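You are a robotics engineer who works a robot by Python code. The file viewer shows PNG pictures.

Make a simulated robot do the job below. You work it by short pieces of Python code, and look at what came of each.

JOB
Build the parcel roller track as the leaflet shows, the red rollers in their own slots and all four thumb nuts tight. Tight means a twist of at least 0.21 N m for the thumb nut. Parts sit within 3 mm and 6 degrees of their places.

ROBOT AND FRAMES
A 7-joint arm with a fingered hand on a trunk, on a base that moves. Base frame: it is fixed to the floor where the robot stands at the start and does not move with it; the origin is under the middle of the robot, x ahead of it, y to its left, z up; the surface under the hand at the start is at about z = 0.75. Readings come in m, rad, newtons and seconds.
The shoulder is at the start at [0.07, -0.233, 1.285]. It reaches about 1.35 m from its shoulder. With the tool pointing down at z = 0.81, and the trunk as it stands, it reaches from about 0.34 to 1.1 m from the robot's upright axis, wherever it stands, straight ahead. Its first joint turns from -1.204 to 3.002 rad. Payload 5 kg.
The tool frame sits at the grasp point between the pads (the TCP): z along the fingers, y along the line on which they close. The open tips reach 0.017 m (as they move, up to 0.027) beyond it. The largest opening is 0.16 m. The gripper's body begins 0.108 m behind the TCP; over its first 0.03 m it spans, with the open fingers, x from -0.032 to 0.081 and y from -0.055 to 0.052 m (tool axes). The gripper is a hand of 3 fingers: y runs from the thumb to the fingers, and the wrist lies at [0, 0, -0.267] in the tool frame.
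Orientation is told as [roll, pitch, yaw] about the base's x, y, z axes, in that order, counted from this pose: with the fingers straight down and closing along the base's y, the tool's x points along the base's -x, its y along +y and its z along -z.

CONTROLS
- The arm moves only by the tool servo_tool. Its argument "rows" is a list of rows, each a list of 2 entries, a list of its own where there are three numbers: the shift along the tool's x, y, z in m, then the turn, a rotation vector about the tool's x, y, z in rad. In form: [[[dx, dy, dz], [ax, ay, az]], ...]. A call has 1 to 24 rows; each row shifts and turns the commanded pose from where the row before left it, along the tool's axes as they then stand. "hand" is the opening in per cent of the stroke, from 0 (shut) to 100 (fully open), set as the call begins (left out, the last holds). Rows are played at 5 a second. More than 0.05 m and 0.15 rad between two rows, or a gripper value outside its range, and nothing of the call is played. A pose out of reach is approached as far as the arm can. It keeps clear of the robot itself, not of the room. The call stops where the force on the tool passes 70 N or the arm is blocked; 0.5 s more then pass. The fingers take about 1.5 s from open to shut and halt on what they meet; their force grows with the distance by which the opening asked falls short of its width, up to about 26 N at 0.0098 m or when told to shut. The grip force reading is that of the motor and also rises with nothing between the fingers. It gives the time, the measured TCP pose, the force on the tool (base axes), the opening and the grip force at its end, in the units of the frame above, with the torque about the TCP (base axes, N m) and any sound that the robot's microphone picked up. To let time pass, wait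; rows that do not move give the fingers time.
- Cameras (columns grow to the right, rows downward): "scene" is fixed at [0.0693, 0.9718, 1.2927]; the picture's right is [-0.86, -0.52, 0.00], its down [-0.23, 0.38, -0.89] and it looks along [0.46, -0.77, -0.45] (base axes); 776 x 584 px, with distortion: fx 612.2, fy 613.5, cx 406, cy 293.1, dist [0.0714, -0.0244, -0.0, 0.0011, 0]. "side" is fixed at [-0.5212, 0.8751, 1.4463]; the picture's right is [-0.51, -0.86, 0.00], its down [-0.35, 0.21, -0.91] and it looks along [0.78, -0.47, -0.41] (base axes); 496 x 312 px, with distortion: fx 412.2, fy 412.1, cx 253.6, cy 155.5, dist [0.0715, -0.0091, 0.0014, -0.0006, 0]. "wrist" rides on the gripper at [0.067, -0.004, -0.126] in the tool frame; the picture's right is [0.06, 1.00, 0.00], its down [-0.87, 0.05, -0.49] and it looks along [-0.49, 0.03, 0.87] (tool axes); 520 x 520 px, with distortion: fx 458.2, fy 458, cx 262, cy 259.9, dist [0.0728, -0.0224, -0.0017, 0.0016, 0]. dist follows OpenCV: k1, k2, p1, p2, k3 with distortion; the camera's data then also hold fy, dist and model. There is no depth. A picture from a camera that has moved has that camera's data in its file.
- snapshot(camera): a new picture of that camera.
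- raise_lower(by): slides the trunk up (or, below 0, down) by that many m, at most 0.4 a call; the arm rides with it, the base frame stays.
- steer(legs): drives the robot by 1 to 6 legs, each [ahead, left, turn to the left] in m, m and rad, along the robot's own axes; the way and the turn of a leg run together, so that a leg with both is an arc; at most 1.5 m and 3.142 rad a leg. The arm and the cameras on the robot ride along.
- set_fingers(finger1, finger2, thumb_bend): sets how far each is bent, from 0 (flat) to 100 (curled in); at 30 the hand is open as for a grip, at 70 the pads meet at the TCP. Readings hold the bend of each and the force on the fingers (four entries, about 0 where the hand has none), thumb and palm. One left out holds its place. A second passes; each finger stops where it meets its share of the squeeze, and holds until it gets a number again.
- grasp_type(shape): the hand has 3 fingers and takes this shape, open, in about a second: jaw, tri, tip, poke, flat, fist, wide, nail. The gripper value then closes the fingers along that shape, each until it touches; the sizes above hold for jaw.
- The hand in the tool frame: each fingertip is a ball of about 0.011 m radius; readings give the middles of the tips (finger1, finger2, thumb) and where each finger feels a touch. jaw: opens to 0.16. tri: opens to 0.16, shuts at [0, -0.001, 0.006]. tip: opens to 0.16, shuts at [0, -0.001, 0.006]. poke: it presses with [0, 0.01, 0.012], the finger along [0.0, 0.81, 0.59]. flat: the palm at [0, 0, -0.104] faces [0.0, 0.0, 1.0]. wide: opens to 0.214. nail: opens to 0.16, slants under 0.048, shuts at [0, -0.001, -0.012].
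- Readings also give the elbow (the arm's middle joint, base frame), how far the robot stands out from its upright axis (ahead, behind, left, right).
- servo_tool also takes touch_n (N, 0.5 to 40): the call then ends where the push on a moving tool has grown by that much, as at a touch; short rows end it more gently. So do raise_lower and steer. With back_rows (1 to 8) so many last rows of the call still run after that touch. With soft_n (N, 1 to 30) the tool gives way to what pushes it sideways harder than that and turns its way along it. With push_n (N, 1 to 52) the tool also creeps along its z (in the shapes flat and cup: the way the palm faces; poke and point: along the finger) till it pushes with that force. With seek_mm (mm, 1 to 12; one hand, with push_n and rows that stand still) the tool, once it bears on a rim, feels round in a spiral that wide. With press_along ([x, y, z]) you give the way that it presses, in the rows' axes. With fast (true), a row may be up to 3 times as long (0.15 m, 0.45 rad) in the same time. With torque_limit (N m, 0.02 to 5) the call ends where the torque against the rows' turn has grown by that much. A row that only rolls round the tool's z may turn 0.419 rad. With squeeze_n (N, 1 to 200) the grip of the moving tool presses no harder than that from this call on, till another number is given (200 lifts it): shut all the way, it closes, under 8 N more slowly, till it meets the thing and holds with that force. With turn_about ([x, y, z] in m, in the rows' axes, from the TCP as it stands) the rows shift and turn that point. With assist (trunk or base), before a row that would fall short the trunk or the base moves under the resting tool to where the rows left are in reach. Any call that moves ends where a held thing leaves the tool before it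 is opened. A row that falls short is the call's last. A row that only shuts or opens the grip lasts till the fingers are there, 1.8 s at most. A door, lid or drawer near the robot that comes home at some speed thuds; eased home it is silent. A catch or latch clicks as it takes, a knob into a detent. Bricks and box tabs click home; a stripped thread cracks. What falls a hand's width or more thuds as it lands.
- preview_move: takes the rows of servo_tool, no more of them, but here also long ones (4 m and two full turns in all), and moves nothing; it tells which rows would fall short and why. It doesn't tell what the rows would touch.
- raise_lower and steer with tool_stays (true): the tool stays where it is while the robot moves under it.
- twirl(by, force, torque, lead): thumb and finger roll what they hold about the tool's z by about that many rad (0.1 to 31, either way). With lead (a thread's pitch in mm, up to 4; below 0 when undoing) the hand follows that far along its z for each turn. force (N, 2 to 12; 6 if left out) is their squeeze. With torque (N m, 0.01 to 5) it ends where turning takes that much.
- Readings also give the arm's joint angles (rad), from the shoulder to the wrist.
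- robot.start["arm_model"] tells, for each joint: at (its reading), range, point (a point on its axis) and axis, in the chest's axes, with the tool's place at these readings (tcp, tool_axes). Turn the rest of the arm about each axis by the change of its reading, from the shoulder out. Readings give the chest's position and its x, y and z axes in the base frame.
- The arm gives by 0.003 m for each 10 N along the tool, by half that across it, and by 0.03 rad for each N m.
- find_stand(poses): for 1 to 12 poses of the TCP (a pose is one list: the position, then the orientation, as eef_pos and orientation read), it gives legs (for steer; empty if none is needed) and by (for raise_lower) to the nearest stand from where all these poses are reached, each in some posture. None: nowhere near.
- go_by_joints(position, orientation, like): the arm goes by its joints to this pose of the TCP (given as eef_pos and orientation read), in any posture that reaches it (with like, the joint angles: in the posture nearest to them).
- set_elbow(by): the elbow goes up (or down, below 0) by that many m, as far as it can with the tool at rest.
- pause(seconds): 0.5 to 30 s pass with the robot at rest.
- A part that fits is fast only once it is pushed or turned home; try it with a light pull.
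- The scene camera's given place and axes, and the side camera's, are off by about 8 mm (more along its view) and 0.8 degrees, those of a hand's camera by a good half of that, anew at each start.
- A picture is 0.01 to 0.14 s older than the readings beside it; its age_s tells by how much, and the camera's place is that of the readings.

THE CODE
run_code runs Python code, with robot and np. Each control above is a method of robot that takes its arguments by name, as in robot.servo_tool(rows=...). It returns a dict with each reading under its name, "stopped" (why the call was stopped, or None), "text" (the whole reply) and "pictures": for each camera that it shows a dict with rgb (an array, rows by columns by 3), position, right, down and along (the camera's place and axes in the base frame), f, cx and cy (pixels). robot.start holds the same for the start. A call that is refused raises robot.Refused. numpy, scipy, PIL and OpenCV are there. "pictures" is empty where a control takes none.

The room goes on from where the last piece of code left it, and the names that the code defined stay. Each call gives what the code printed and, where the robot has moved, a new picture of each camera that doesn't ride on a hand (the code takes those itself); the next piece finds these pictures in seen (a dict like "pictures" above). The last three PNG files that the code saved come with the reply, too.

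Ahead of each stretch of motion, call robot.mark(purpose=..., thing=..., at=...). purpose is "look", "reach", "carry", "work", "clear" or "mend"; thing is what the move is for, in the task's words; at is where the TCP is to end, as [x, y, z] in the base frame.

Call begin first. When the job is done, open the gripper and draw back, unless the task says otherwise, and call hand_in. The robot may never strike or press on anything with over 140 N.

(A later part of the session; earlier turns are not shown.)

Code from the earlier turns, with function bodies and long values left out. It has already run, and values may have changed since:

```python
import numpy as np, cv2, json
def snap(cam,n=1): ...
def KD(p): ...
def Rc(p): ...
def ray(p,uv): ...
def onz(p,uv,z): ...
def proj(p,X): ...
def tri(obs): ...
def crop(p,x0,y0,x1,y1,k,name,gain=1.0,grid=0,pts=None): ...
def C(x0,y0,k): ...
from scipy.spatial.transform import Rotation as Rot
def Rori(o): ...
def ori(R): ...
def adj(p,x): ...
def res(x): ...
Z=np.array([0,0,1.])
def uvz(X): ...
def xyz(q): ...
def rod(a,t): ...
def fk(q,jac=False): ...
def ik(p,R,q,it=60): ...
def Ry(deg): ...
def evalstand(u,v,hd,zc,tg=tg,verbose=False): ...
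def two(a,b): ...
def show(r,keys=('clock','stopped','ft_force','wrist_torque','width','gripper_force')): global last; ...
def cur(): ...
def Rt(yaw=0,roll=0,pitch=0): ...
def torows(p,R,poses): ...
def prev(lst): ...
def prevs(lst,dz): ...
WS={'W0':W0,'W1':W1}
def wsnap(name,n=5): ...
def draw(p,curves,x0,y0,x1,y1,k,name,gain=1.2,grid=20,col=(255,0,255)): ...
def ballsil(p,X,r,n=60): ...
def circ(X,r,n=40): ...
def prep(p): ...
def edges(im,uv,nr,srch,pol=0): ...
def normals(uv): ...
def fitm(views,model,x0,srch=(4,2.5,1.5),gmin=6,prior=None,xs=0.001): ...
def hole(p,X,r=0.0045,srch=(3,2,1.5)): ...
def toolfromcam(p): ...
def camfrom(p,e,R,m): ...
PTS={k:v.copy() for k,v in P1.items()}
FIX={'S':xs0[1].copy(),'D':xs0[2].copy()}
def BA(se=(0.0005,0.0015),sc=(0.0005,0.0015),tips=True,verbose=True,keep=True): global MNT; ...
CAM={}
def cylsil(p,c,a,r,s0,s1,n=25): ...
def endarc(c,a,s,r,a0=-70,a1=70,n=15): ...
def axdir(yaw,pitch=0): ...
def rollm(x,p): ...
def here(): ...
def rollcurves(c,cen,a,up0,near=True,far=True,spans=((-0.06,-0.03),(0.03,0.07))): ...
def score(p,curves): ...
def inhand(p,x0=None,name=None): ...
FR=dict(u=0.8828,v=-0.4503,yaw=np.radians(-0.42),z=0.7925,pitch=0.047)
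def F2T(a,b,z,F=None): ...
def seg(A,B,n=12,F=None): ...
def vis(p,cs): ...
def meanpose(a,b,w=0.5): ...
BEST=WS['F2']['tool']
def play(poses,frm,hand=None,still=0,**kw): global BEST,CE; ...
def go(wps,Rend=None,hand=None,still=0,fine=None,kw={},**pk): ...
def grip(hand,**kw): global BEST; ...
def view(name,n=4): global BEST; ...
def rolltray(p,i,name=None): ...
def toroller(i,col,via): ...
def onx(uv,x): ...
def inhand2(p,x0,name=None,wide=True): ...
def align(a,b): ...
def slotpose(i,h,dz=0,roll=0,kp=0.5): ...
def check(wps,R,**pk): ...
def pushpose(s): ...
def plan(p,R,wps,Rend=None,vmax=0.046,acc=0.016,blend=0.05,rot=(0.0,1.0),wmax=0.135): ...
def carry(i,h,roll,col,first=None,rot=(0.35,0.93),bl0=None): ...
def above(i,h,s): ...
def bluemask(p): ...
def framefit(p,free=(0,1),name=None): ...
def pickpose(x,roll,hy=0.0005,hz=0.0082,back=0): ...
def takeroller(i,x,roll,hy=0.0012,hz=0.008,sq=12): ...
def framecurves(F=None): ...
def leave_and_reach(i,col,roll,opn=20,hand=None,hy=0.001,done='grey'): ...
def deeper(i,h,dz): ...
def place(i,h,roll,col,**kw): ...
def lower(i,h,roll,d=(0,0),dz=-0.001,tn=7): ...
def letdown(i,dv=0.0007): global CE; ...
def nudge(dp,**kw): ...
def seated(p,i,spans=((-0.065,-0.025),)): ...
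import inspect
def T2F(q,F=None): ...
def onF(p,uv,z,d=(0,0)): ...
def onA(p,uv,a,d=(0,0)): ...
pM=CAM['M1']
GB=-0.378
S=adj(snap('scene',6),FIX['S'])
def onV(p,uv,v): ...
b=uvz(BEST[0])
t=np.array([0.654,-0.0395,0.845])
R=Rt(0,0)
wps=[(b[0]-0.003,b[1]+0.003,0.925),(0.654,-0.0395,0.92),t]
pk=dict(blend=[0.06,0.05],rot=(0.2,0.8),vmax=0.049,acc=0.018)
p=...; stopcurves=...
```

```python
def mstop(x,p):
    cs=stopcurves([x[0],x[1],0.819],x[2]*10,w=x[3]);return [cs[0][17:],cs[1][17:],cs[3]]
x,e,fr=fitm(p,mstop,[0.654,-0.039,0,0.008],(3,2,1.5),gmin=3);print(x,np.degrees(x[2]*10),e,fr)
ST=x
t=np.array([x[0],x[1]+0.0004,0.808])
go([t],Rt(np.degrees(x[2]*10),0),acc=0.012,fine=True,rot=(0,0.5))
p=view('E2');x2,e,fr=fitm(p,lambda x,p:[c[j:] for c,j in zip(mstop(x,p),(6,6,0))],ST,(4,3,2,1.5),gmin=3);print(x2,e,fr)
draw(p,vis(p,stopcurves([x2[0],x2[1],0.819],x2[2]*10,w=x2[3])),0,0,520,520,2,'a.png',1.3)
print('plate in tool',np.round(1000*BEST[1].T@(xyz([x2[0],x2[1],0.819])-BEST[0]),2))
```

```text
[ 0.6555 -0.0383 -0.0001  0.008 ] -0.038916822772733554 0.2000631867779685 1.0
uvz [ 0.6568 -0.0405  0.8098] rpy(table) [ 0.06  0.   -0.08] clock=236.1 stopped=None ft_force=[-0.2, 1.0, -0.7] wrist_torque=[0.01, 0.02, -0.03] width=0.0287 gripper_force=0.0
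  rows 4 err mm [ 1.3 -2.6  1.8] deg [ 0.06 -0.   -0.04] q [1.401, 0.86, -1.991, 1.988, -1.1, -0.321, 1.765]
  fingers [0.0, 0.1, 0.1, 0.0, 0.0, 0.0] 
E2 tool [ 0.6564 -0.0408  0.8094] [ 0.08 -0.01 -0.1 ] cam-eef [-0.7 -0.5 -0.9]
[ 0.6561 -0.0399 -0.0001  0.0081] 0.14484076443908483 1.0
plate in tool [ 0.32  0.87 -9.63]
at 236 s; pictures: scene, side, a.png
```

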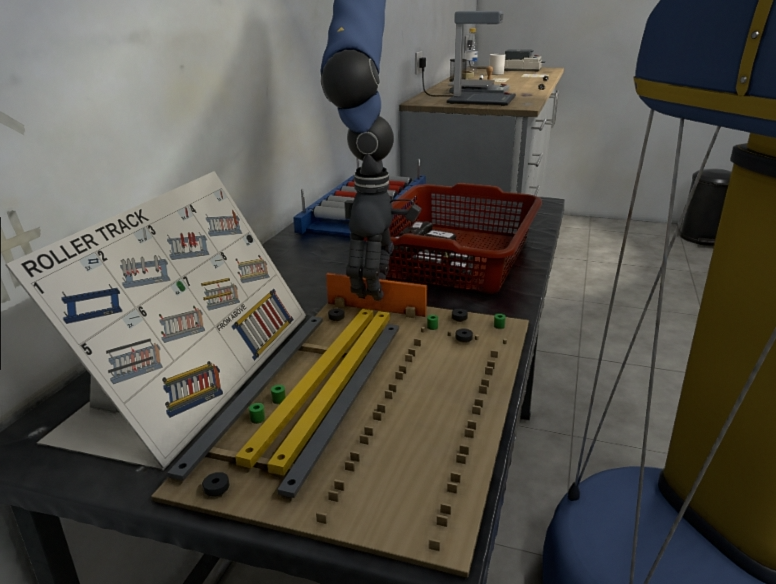

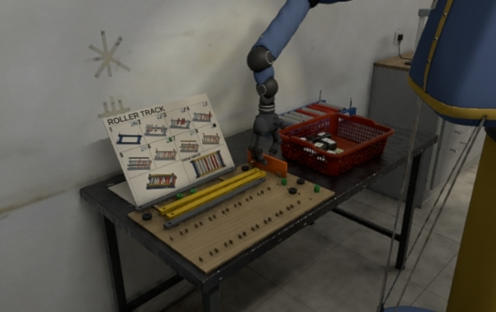

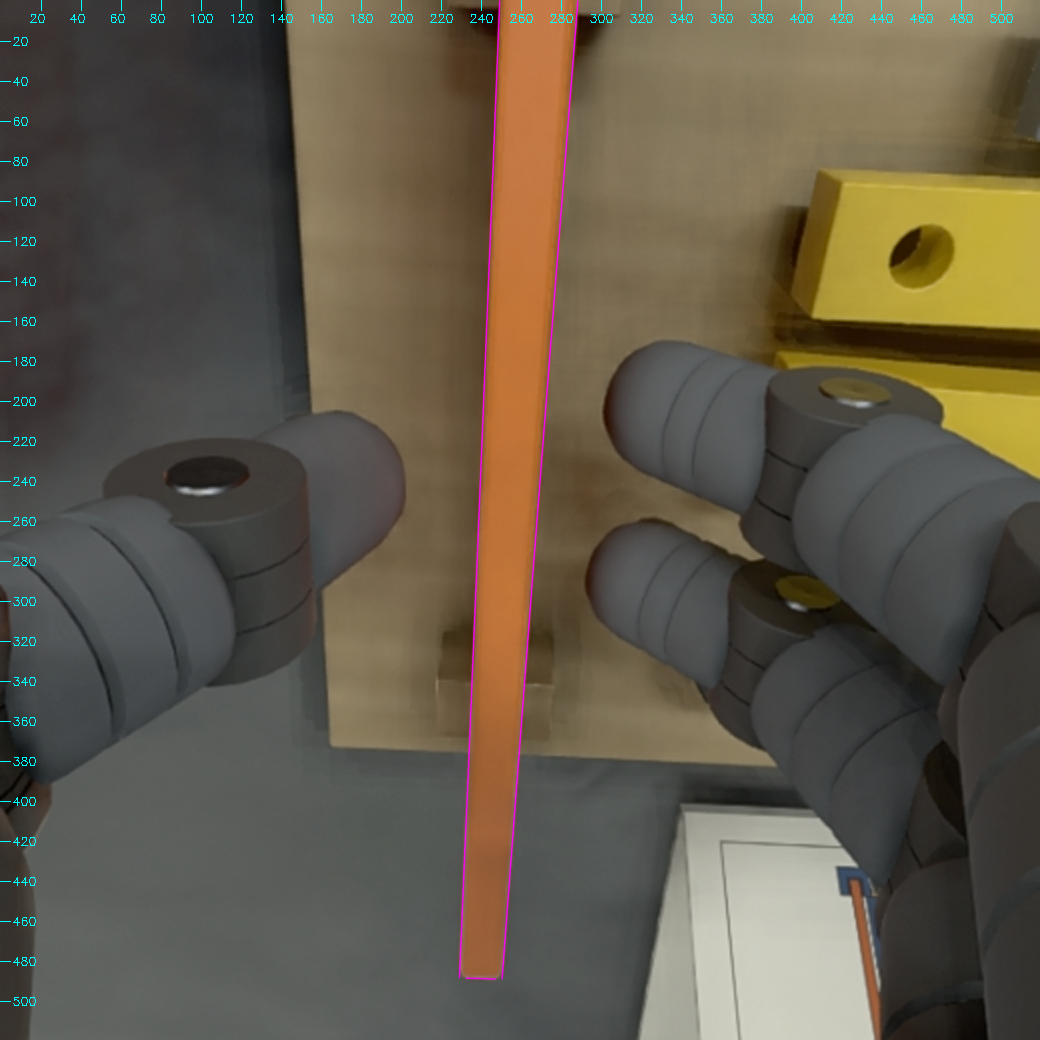

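```python
grip(0,squeeze_n=15)
p=view('E3')
def stophand(name,g0,L=0.194):
    """g: top-edge centre in tool x,y ; yaw/10 ; z fixed"""
    p=CAM[name];e,R=WS[name]['tool']
    def m(x,p):
        a=np.array([-1,x[2]*10,0]);n=np.array([x[2]*10,1,0]);c=np.array([x[0],x[1],g0[3]]);o=[]
        for s in(-1,1):
            for t0,t1 in((-0.055,-0.025),(0.035,0.093)): o.append(e+np.linspace(c+a*t0+s*n*0.004,c+a*t1+s*n*0.004,20)@R.T)
        o.append(e+np.linspace(c+a*L/2-n*0.003,c+a*L/2+n*0.003,10)@R.T);return o
    x,er,fr=fitm(p,m,g0[:3],(6,4,2,1.5),gmin=3);print('plate in tool mm',np.round(1000*x[:2],2),'yaw',np.degrees(x[2]*10).round(2),round(er,2),fr)
    draw(p,[proj(p,c) for c in m(x,p)],0,0,520,520,2,'a.png',1.3);return np.r_[x,g0[3]]
g=stophand('E3',[0.0003,0.0003,0,-0.0096])
```

```text
uvz [ 0.6568 -0.0403  0.81  ] rpy(table) [ 0.17  0.   -0.08] clock=237.6 stopped=None ft_force=[0.4, 0.3, 0.6] wrist_torque=[0.01, 0.07, -0.06] width=0.0024 gripper_force=15.2
  fingers [7.3, 4.1, 0.1, 0.0, 10.9, 0.0] 
  tips [[0.0153, 0.0141, 0.0071], [-0.0148, 0.0137, 0.0058], [-0.0006, -0.0109, 0.0055]]
E3 tool [ 0.6564 -0.0406  0.8096] [ 0.16 -0.   -0.12] cam-eef [-0.8 -0.6 -0.9]
plate in tool mm [0.39 1.63] yaw 0.34 0.5 1.0
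at 238 s; pictures: scene, side, a.png
```

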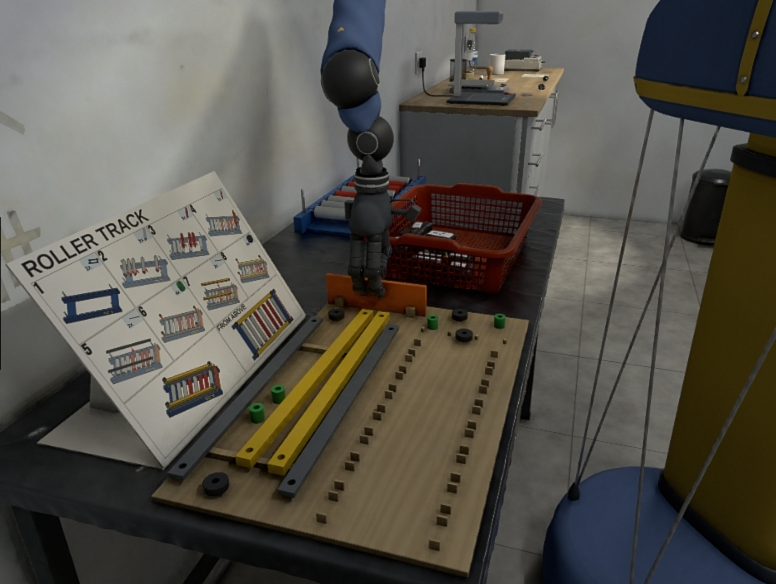

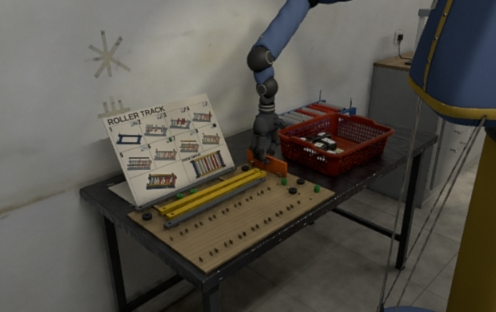

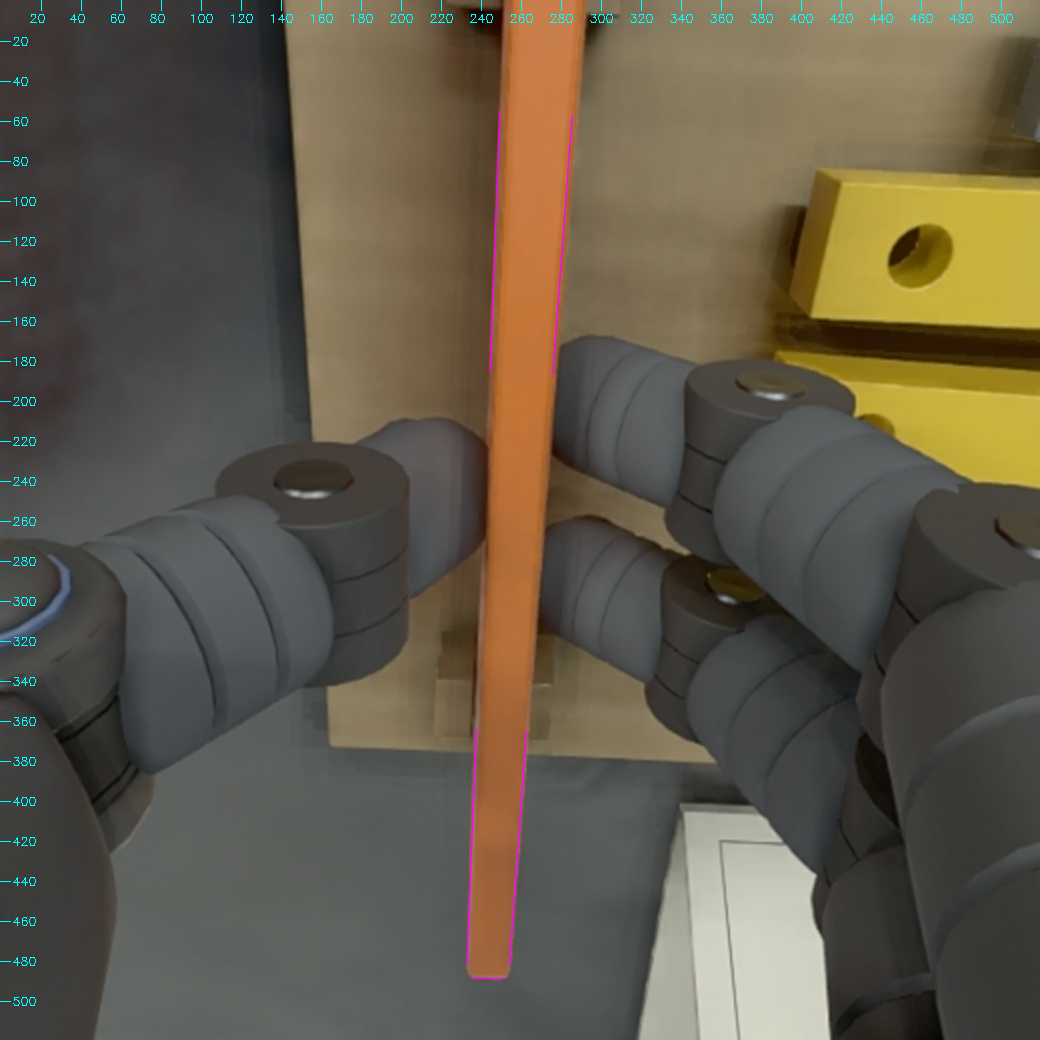

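```python
b=uvz(BEST[0]);R=Rt(np.degrees(FR['yaw']),0)
def stoppose(g,dz):  # dz: plate's bottom over the rails' top
    R=Rt(np.degrees(FR['yaw']),0);c=F2T(0,GB,dz+0.060);return c-uvz(R@np.array([g[0],g[1],g[3]])),R
t,R=stoppose([0.0004,0.001,0,g[3]],0.012)
robot.mark(purpose='carry',thing='end stop',at=list(xyz(t-[0,0,0.042])))
wps=[(b[0],b[1],0.955),(t[0]-0.002,t[1],0.95),t]
pk=dict(acc=0.012,vmax=0.048,blend=[0.05,0.04],rot=(0.3,0.8))
if check(wps,R,**pk):
    go(wps,R,**pk)
    p=view('E4');g=stophand('E4',g);d=framefit(p,name='b.png')
    e,R=BEST;print('plate top centre in frame',np.round(1000*(T2F(uvz(e+R@np.array([g[0],g[1],g[3]]))-[d[0],d[1],0])-[0,GB,0.06]),2))
```

```text
preview: every row is in reach
uvz [ 0.8763 -0.8286  0.8562] rpy(table) [ 0.17  0.17 -0.48] clock=244.4 stopped=None ft_force=[0.5, -0.2, -0.7] wrist_torque=[-0.02, -0.03, -0.02] width=0.0025 gripper_force=15.2
  rows 26 err mm [-2.1  1.7 -0.7] deg [0.17 0.17 0.  ] q [1.613, 1.817, -2.122, 1.3, -1.072, 0.117, 0.215]
  fingers [8.0, 6.9, 0.0, 0.0, 14.8, 0.2] 
E4 tool [ 0.8757 -0.8282  0.8561] [ 0.07  0.22 -0.47] cam-eef [-1.3  0.7 -0.2]
plate in tool mm [-2.3   2.39] yaw 1.48 0.18 1.0
frame offset in this view mm [-1.15  2.88] fit 0.13 0.93 n 27
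plate top centre in frame [ 1.12  0.59 11.19]
at 244 s; pictures: scene, side, a.png, b.png
```

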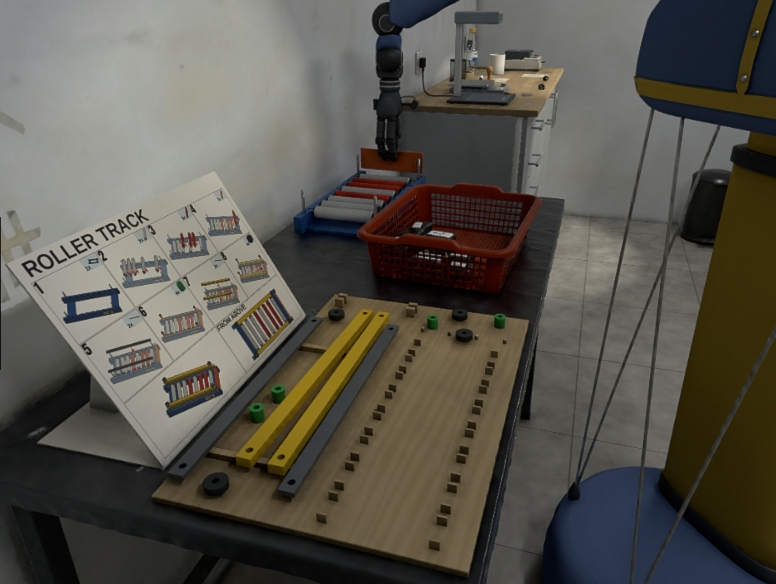

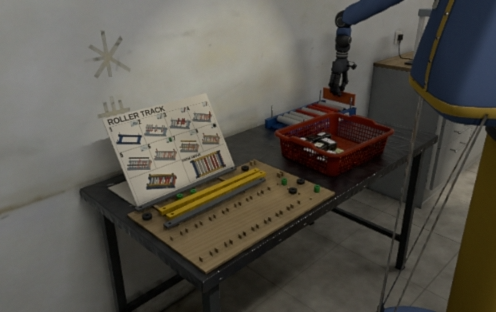

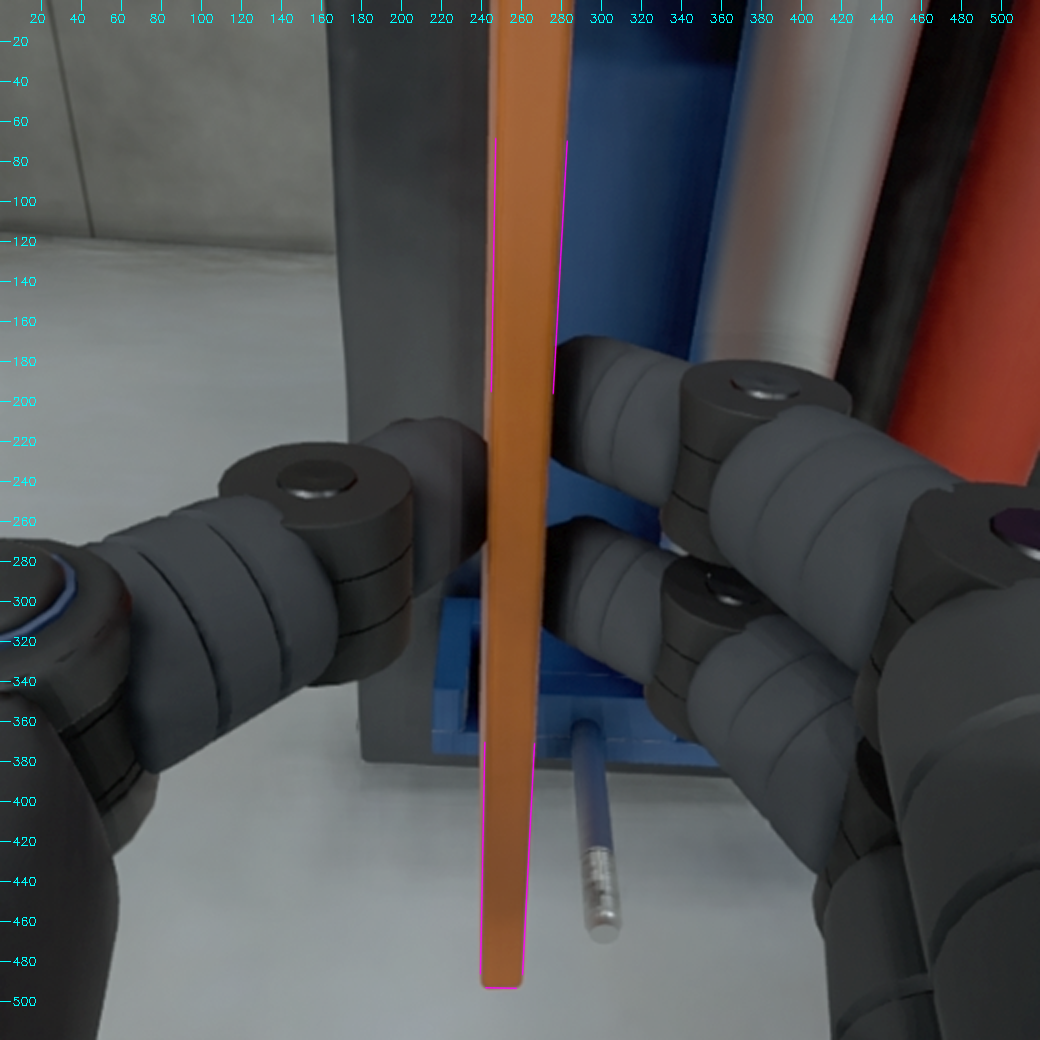

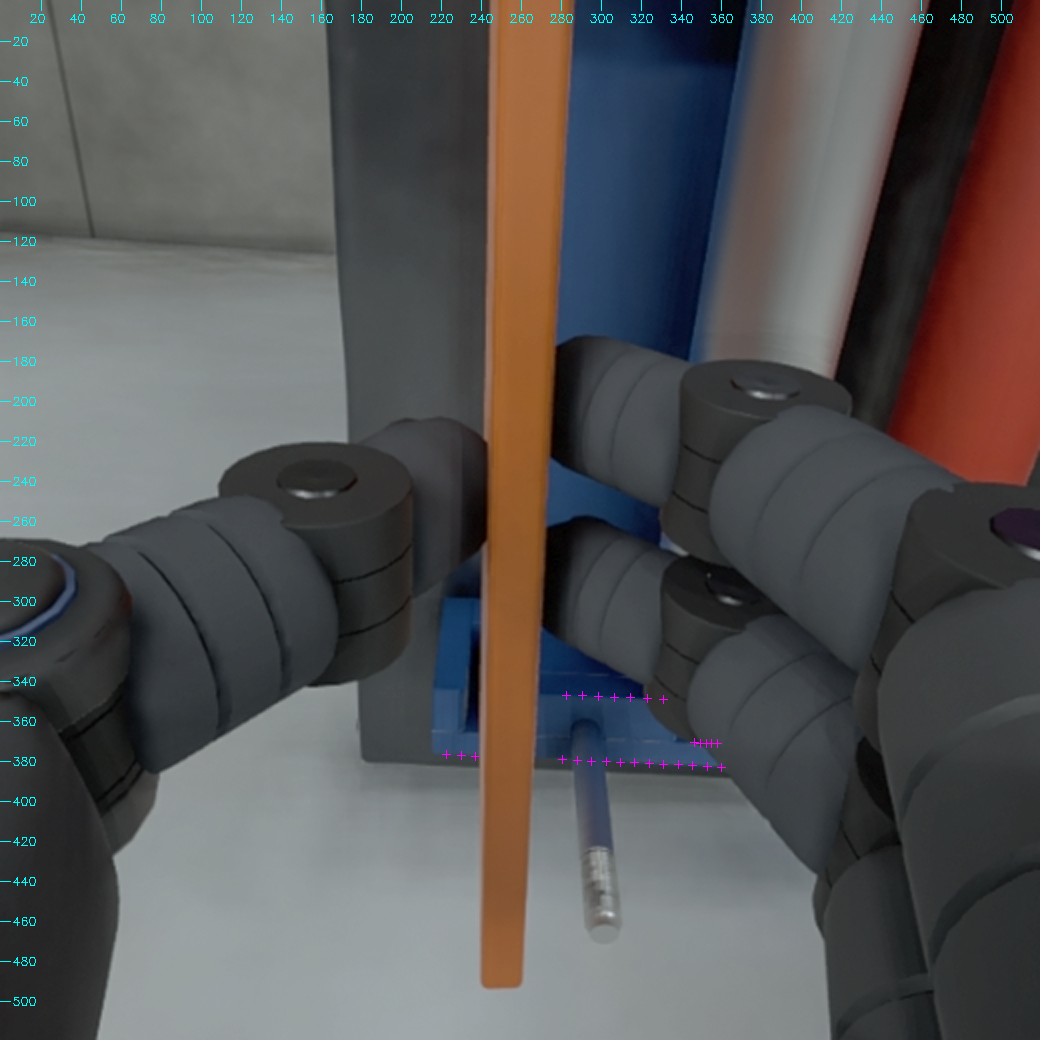

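```python
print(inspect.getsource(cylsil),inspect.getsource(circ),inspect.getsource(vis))
S=adj(snap('scene',10),FIX['S']);CAM['S3']=S
e,R=BEST
def platepts(c,pit,yaw):
    a=np.array([np.cos(yaw),np.sin(yaw),pit]);up=np.array([-pit,0,1]);c=np.array(c)
    return c,a,up
c0=uvz(e+R@np.array([0.0004,g[1],g[3]]))
def mS(x,p):
    c,a,up=platepts([x[0],c0[1],x[1]],x[2]*10,0.017);n=np.array([0,0.004,0])
    return [xyz(np.linspace(c-n+a*s*0.03,c-n+a*s*0.093,16)) for s in(-1,1)]+[xyz(np.linspace(c+n+a*0.097-up*0.004,c+n+a*0.097-up*0.025,8)),xyz(np.linspace(c-n-a*0.097-up*0.004,c-n-a*0.097-up*0.025,8))]+[xyz(np.linspace(c+n-up*0.06+a*s*0.03,c+n-up*0.06+a*s*0.08,12)) for s in (-1,1)]
x,er,fr=fitm(S,mS,[c0[0],c0[2],0],(2.5,1.5,1),gmin=3);print(x-[c0[0],c0[2],0],np.degrees(x[2]*10),er,fr)
draw(S,[proj(S,c) for c in mS(x,S)],345,135,440,200,10,'a.png',1.5,10)
crop(S,345,135,440,200,10,'b.png',1.5,10)
crop(p,205,285,335,480,5,'c.png',1.5,10)
```

```text
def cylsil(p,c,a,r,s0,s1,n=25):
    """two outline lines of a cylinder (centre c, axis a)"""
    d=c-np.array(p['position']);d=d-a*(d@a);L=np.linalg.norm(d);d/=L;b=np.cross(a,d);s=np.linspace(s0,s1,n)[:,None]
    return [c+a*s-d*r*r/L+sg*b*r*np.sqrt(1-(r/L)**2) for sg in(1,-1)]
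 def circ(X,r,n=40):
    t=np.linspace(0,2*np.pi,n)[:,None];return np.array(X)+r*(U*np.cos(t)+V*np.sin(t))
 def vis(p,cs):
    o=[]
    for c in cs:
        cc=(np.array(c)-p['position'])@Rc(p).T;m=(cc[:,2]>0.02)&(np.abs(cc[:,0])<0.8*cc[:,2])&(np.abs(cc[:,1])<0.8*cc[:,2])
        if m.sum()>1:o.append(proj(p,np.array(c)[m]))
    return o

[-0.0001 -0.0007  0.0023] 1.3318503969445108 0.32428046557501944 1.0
at 244 s; pictures: a.png, b.png, c.png
```

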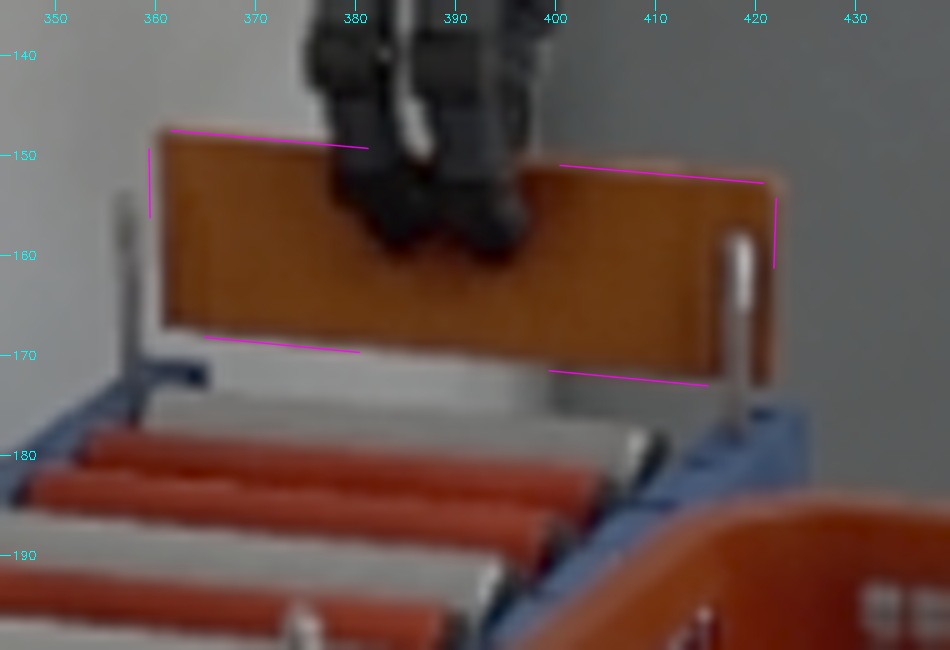

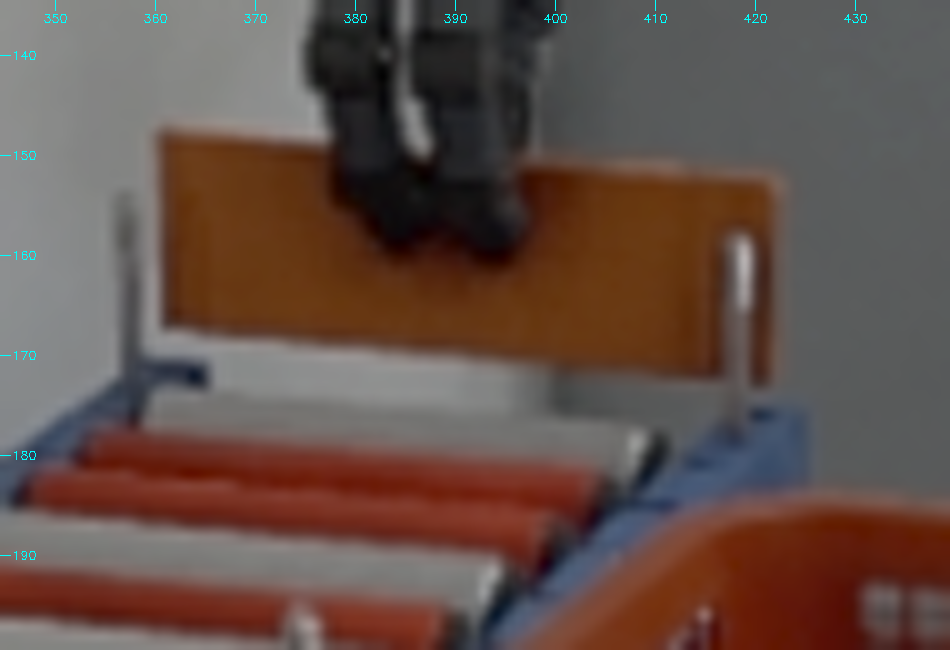

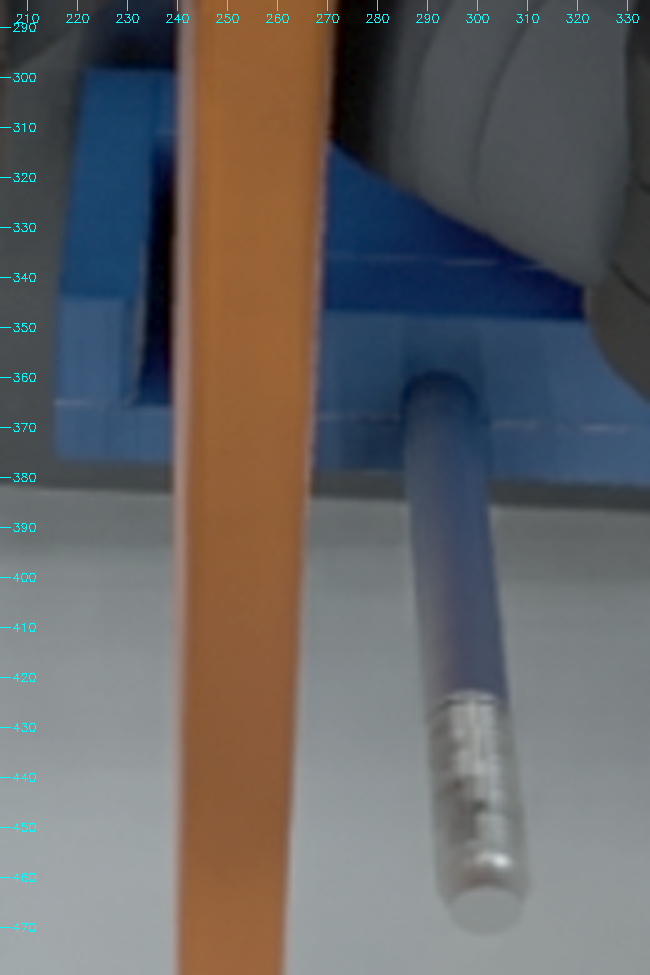

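```python
def FT(a,b,z,d=(0,0)): return xyz(F2T(a,b,z)+[d[0],d[1],0])
def fseg(A,B,n,d): return np.linspace(FT(*A,d),FT(*B,d),n)
def mgroove(x,p,right=True):
    o=[fseg((0.087,-0.3907,0),(0.105,-0.3907,0),12,x),fseg((0.107,-0.389,0),(0.107,-0.383,0),6,x),fseg((0.085,-0.389,0),(0.085,-0.385,0),5,x),fseg((0.107,-0.344,0),(0.107,-0.33,0),8,x),fseg((0.085,-0.362,0),(0.085,-0.342,0),10,x),fseg((0.085,-0.3907,-0.004),(0.085,-0.3907,-0.03),10,x)]
    o+=cylsil(p,FT(0.096,-0.351,0,x),Z,0.004,0.012,0.036,12);return o
d,er,fr=fitm(p,mgroove,[0,0],(5,3,2,1.5),gmin=2.5);print('frame',d*1000,er,fr)
e,R=WS['E4']['tool']
def platepose(x):  # x: y at grip, yaw, roll, pitch (/10), x-shift
    Rp=Rot.from_rotvec(np.array([x[2],x[3],x[1]])*10).as_matrix();c=np.array([x[4],x[0],0.006]);return c,Rp
def PP(x,q,e,R):
    c,Rp=platepose(x);return e+(c+(np.array(q)-[0,0,0.0156])@Rp.T)@R.T   # q: plate coords, z=0 top, x towards the robot
def mplate(x,p,bottom=True):
    o=[]
    for s in(-1,1):
        for t0,t1 in((0.055,0.025),(-0.035,-0.093)):
            if s==-1 and t0>0 or s==1 or True: o.append(PP(x,np.linspace((t0,s*0.004,0),(t1,s*0.004,0),20),e,R))
    o.append(PP(x,np.linspace((-0.097,-0.003,0),(-0.097,0.003,0),10),e,R))
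    if bottom:o+=[PP(x,np.linspace((0.06,-0.004,0.06),(0.0,-0.004,0.06),20),e,R),PP(x,np.linspace((-0.06,-0.004,0.06),(-0.095,-0.004,0.06),14),e,R)]
    return o
x0=[0.0022,-0.0026,0.002,-0.0018,0.0004]
for r0 in (0.0,0.002,0.004):
    x0[2]=r0;x0[0]=0.0024-r0*10*0.0156
    xp,er,fr=fitm(p,mplate,x0,(1.5,1.2,1),gmin=2.5,prior=[.01,.01,.01,.01,0.0001]);print(np.round(xp*1000,2),np.degrees(xp[1:4]*10).round(2),er,fr)
for q in[(-0.097,0,0.06),(0.097,0,0.06),(-0.097,0,0),(0.097,0,0)]: print(q,np.round(1000*(T2F(uvz(PP(xp,q,e,R))-[d[0],d[1],0])-[0,GB,0]),1))
draw(p,[proj(p,c) for c in mplate(xp,p)+mgroove(d,p)],195,280,345,510,4,'a.png',1.5,10)
crop(p,225,0,305,210,5,'b.png',1.3,10)
```

```text
frame [-1.2147 -0.378 ] 0.1440113023893192 1.0
[ 2.06 -2.58  1.68 -2.15  0.39] [-1.48  0.96 -1.23] 0.10832226778210534 1.0
[ 2.04 -2.61  1.87 -2.15  0.39] [-1.5   1.07 -1.23] 0.12256934890908867 1.0
[ 1.66 -2.51  4.18 -2.22  0.39] [-1.44  2.39 -1.27] 0.15714039951150402 1.0
(-0.097, 0, 0.06) [96.2  3.8 13. ]
(0.097, 0, 0.06) [-97.7  -1.1   9.5]
(-0.097, 0, 0) [95.1  6.3 72.9]
(0.097, 0, 0) [-98.8   1.3  69.5]
at 244 s; pictures: a.png, b.png
```

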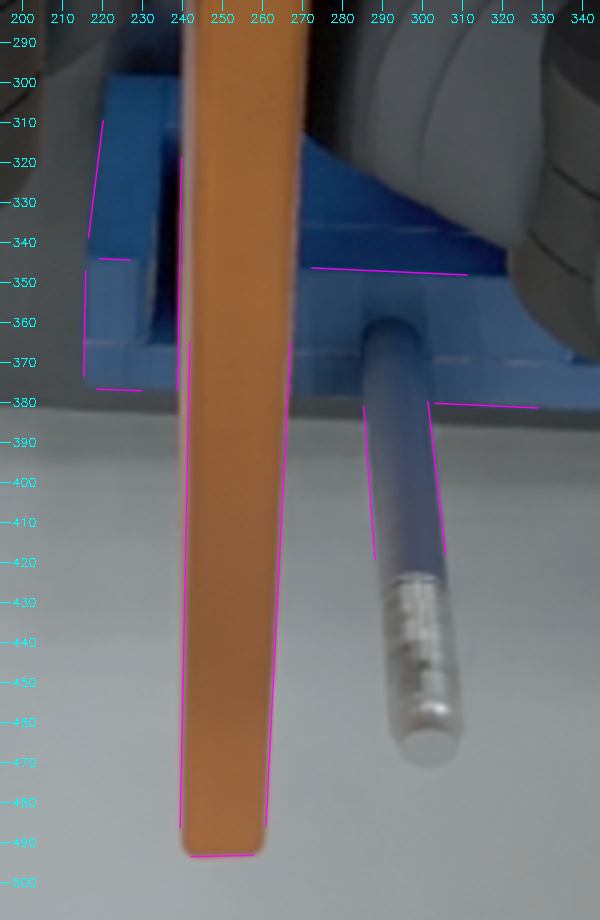

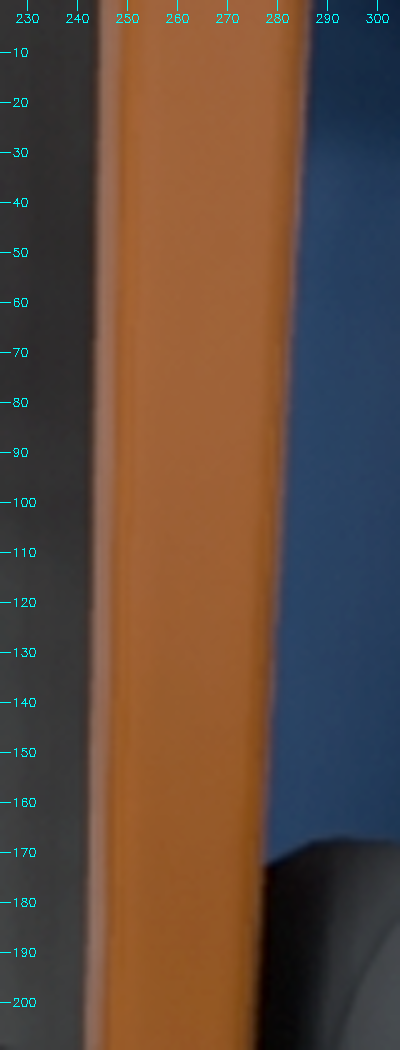

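```python
def platetarget(xp,dz,d):
    c,Rp=platepose(xp);Rn=Rt(np.degrees(FR['yaw']),0)@Rp.T
    bot=PP(xp,(0,0,0.06),np.zeros(3),Rn);return FT(0,GB,dz,d)-bot,Rn
def plateread(name):
    global xp,d,e,R
    p=view(name);e,R=WS[name]['tool']
    d,er,fr=fitm(p,mgroove,d,(5,3,2,1.5),gmin=2.5);print('frame',d*1000,er,fr)
    xp,er,fr=fitm(p,mplate,xp,(1.5,1.2,1),gmin=2.5,prior=[.01,.01,.01,.01,0.0001]);print(np.round(xp*1000,2),np.degrees(xp[1:4]*10).round(2),er,fr)
    for q in[(-0.097,0,0.06),(0.097,0,0.06),(-0.097,0,0),(0.097,0,0)]: print(q,np.round(1000*(T2F(uvz(PP(xp,q,e,R))-[d[0],d[1],0])-[0,GB,0]),1))
    draw(p,[proj(p,c) for c in mplate(xp,p)+mgroove(d,p)],195,280,345,520,4,'a.png',1.5,10)
t,Rn=platetarget(xp,0.004,d)
go([uvz(t)],Rn,acc=0.005,fine=True)
plateread('E5')
```

```text
uvz [ 0.8811 -0.8332  0.8508] rpy(table) [ 2.29  0.92 -1.91] clock=246.1 stopped=None ft_force=[-0.1, 0.1, -1.2] wrist_torque=[0.04, 0.02, 0.0] width=0.0025 gripper_force=15.1
  rows 4 err mm [ 3.8 -1.6  2. ] deg [-0.1  -0.38 -0.02] q [1.614, 1.794, -2.154, 1.241, -1.056, 0.195, 0.213]
  fingers [8.0, 6.9, 0.0, 0.0, 14.8, 0.0] 
E5 tool [ 0.8806 -0.8334  0.8512] [ 2.31  0.98 -1.89] cam-eef [-0.9 -0.4  0.9]
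frame [0.2567 0.0013] 0.2844520532396956 0.9866666666666667
[ 1.68 -2.56  4.19 -2.19  0.38] [-1.46  2.4  -1.26] 0.1138290842427224 1.0
(-0.097, 0, 0.06) [99.2 -2.2  6.9]
(0.097, 0, 0.06) [-94.8  -2.3   5.9]
(-0.097, 0, 0) [98.9 -2.1 66.9]
(0.097, 0, 0) [-95.1  -2.2  65.9]
at 246 s; pictures: scene, side, a.png
```

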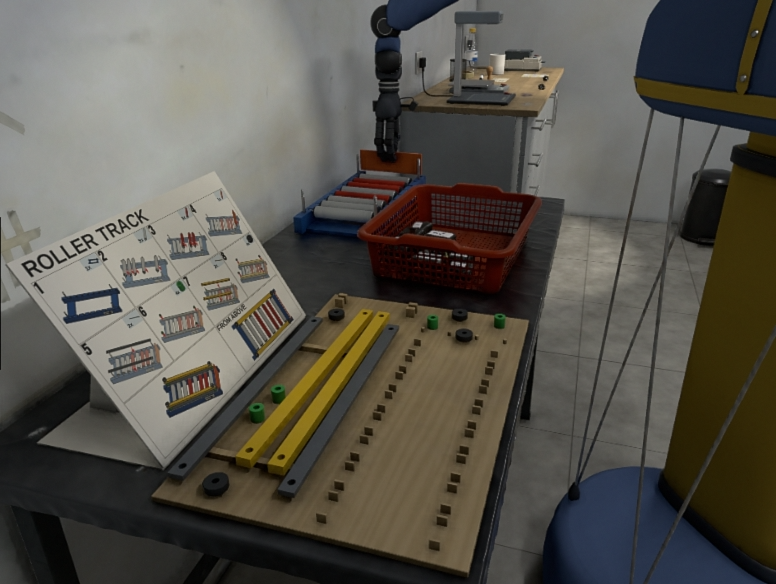

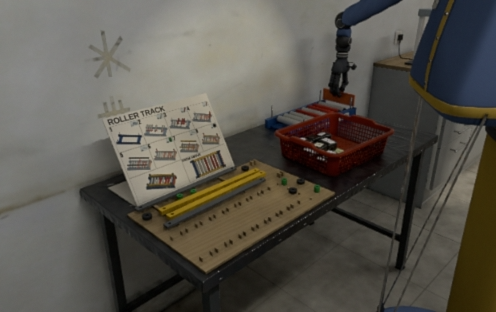

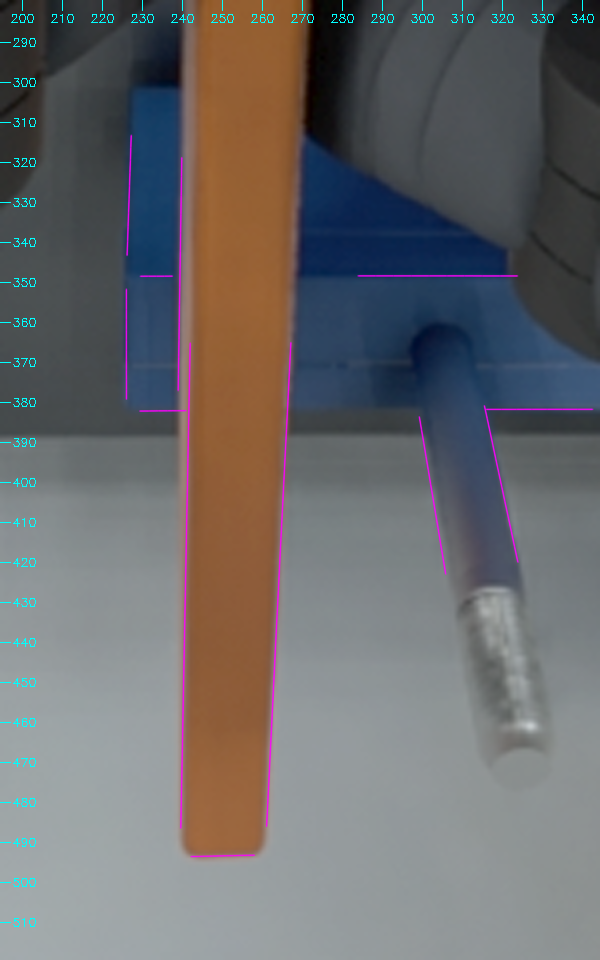

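```python
nudge((-0.002,0.002,-0.003))
plateread('E6')
```

```text
uvz [ 0.878  -0.8314  0.8484] rpy(table) [ 2.29  0.92 -1.91] clock=246.7 stopped=None ft_force=[0.3, 0.0, -1.5] wrist_torque=[0.02, 0.0, 0.01] width=0.0025 gripper_force=14.9
  rows 1 err mm [-0.6  0.   0.2] deg [-0.02 -0.06 -0.02] q [1.613, 1.796, -2.159, 1.25, -1.049, 0.194, 0.22]
  fingers [7.9, 6.9, 0.0, 0.0, 14.8, 0.1] 
E6 tool [ 0.8782 -0.8313  0.8481] [ 2.31  1.02 -1.92] cam-eef [ 0.4  0.1 -0.6]
frame [0.2116 0.1088] 0.1883105435464277 1.0
[ 1.69 -2.57  4.21 -2.17  0.37] [-1.47  2.41 -1.25] 0.10258393090443683 1.0
(-0.097, 0, 0.06) [96.8 -0.2  3.7]
(0.097, 0, 0.06) [-97.2  -0.3   2.8]
(-0.097, 0, 0) [96.5 -0.2 63.7]
(0.097, 0, 0) [-97.5  -0.2  62.8]
at 247 s; pictures: scene, side, a.png
```

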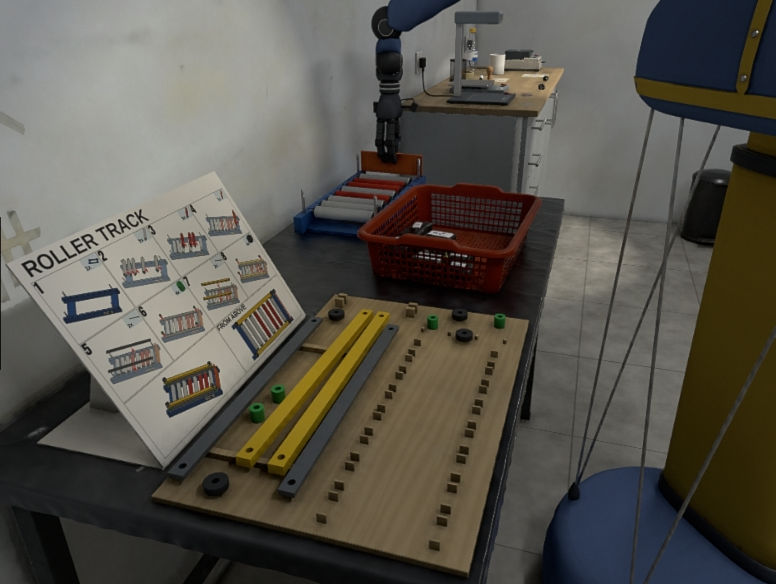

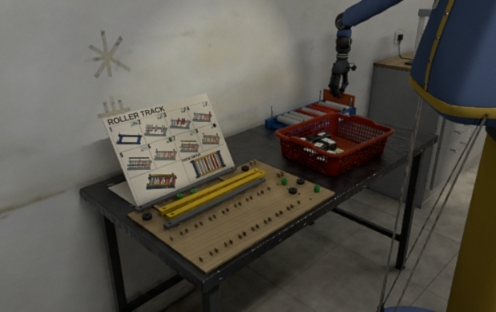

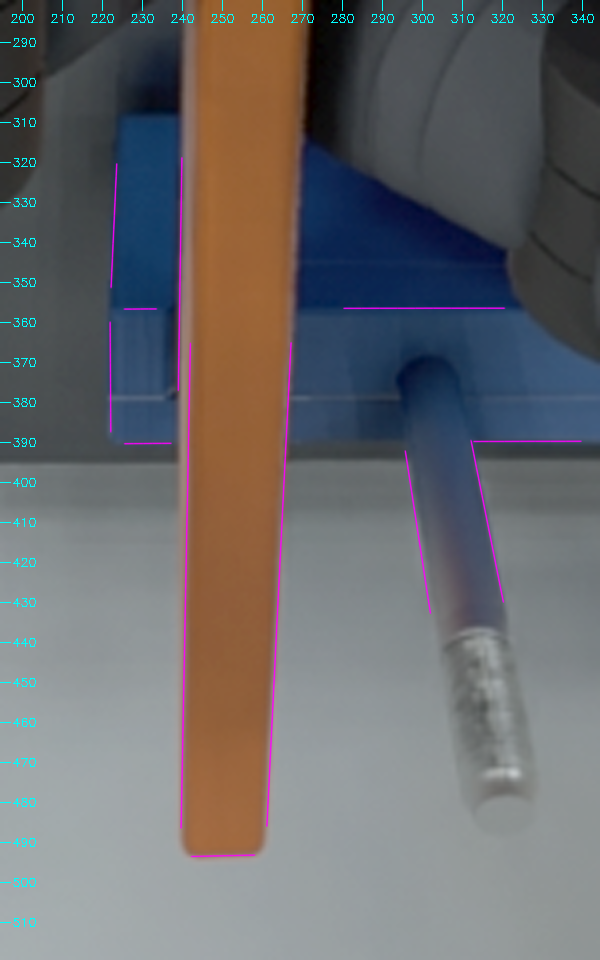

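```python
b=uvz(BEST[0])
go([b-[0,0,0.036]],BEST[1],fine=True,acc=0.003,vmax=0.005,kw=dict(touch_n=7))
plateread('E7')
```

```text
uvz [ 0.88   -0.8309  0.816 ] rpy(table) [ 2.23  1.09 -1.97] clock=249.2 stopped=stopped in row 9: the force on the tool changed by as much as was asked; the commanded pose now lies on the row's line, as far along as the tool got ft_force=[-0.2, 0.8, 0.0] wrist_torque=[-0.01, 0.02, -0.04] width=0.0025 gripper_force=15.1
  rows 9 err mm [1.8 0.4 3.9] deg [-0.07  0.07 -0.04] q [1.417, 1.733, -2.143, 1.232, -0.885, 0.283, 0.304]
  fingers [8.8, 7.2, 0.1, 0.0, 15.8, 0.0] 
E7 tool [ 0.8796 -0.8309  0.8157] [ 2.25  1.09 -1.88] cam-eef [-0.9 -0.1 -0.5]
frame [0.8278 0.5571] 0.25948858791429913 1.0
[ 1.57 -2.39  3.67 -1.83  0.36] [-1.37  2.1  -1.05] 0.17705032132095397 1.0
(-0.097, 0, 0.06) [ 97.3  -0.3 -29.1]
(0.097, 0, 0.06) [-96.7  -0.1 -29.1]
(-0.097, 0, 0) [97.3 -0.5 30.9]
(0.097, 0, 0) [-96.7  -0.3  30.9]
at 249 s; pictures: scene, side, a.png
```

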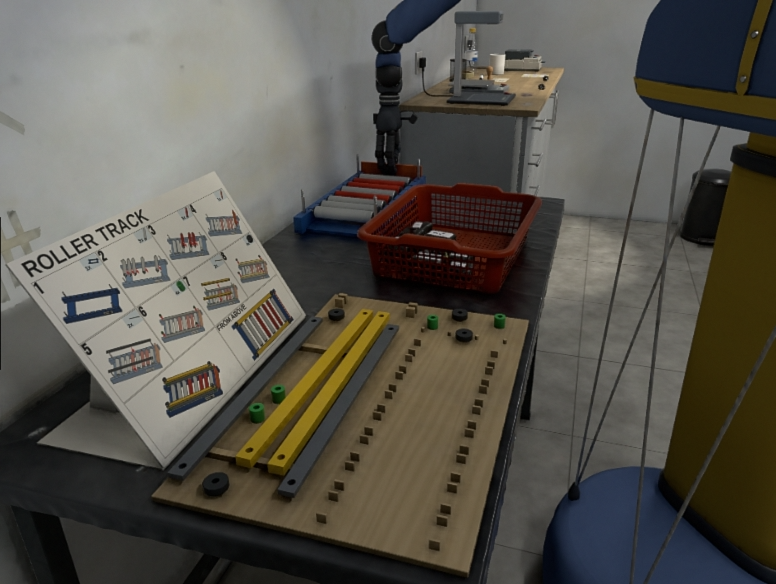

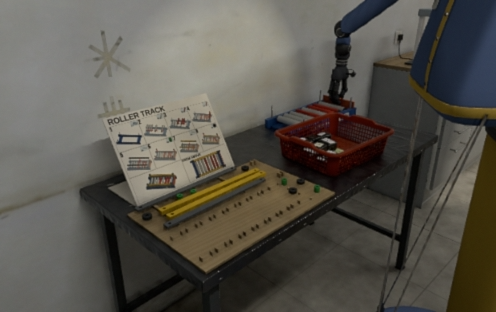

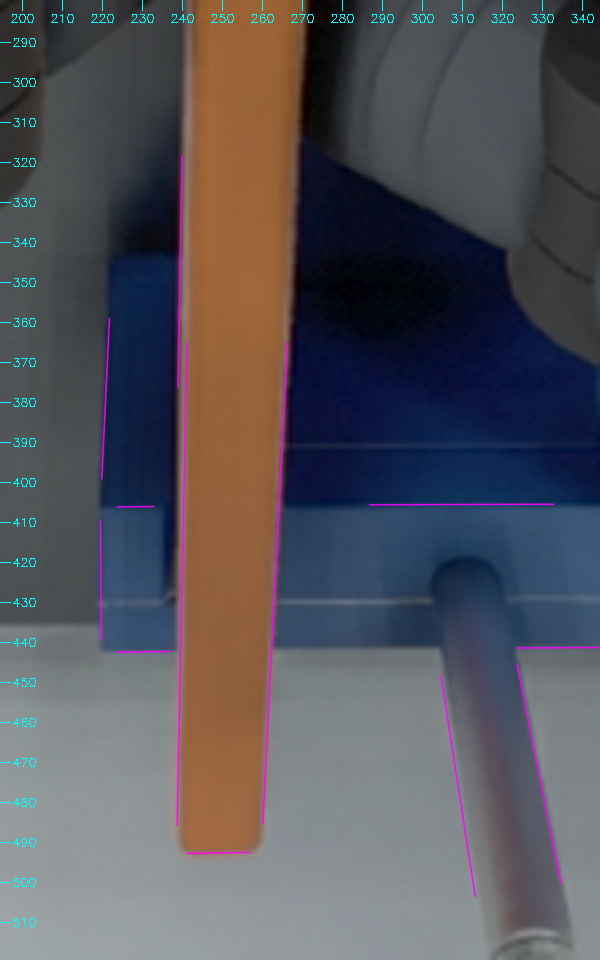

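```python
crop(CAM['E2'],385,75,520,200,7,'a.png',1.2,10)
crop(CAM['E1'],440,0,520,80,11,'b.png',1.4,10)
S=adj(snap('scene',8),FIX['S']);CAM['S4']=S
crop(S,140,280,420,530,4,'c.png',1.4,20)
for k,X,z in(('E2','railA_R',0.782),('E1','railA_R',0.782),('M1','railA_R',0.782),('M1','stripA_R',0.776)):
    pp=CAM[k];q=PTS[X].copy();q[2]=z;print(k,X,hole(pp,q,srch=(6,4,2,1.5)))
```

```text
E2 railA_R (array([460.3992, 128.1819]), np.float64(0.004860576495652174), 0.1261605305155923)
E1 railA_R (array([416.866 , 111.9697]), np.float64(0.0048289505492410635), 0.1277950362708998)
M1 railA_R (array([409.1894, 138.1519]), np.float64(0.00476206738915885), 0.08077265952945806)
M1 stripA_R (array([473.8339,  85.7038]), np.float64(0.004715050910664272), 0.06770028759986493)
at 249 s; pictures: a.png, b.png, c.png
```

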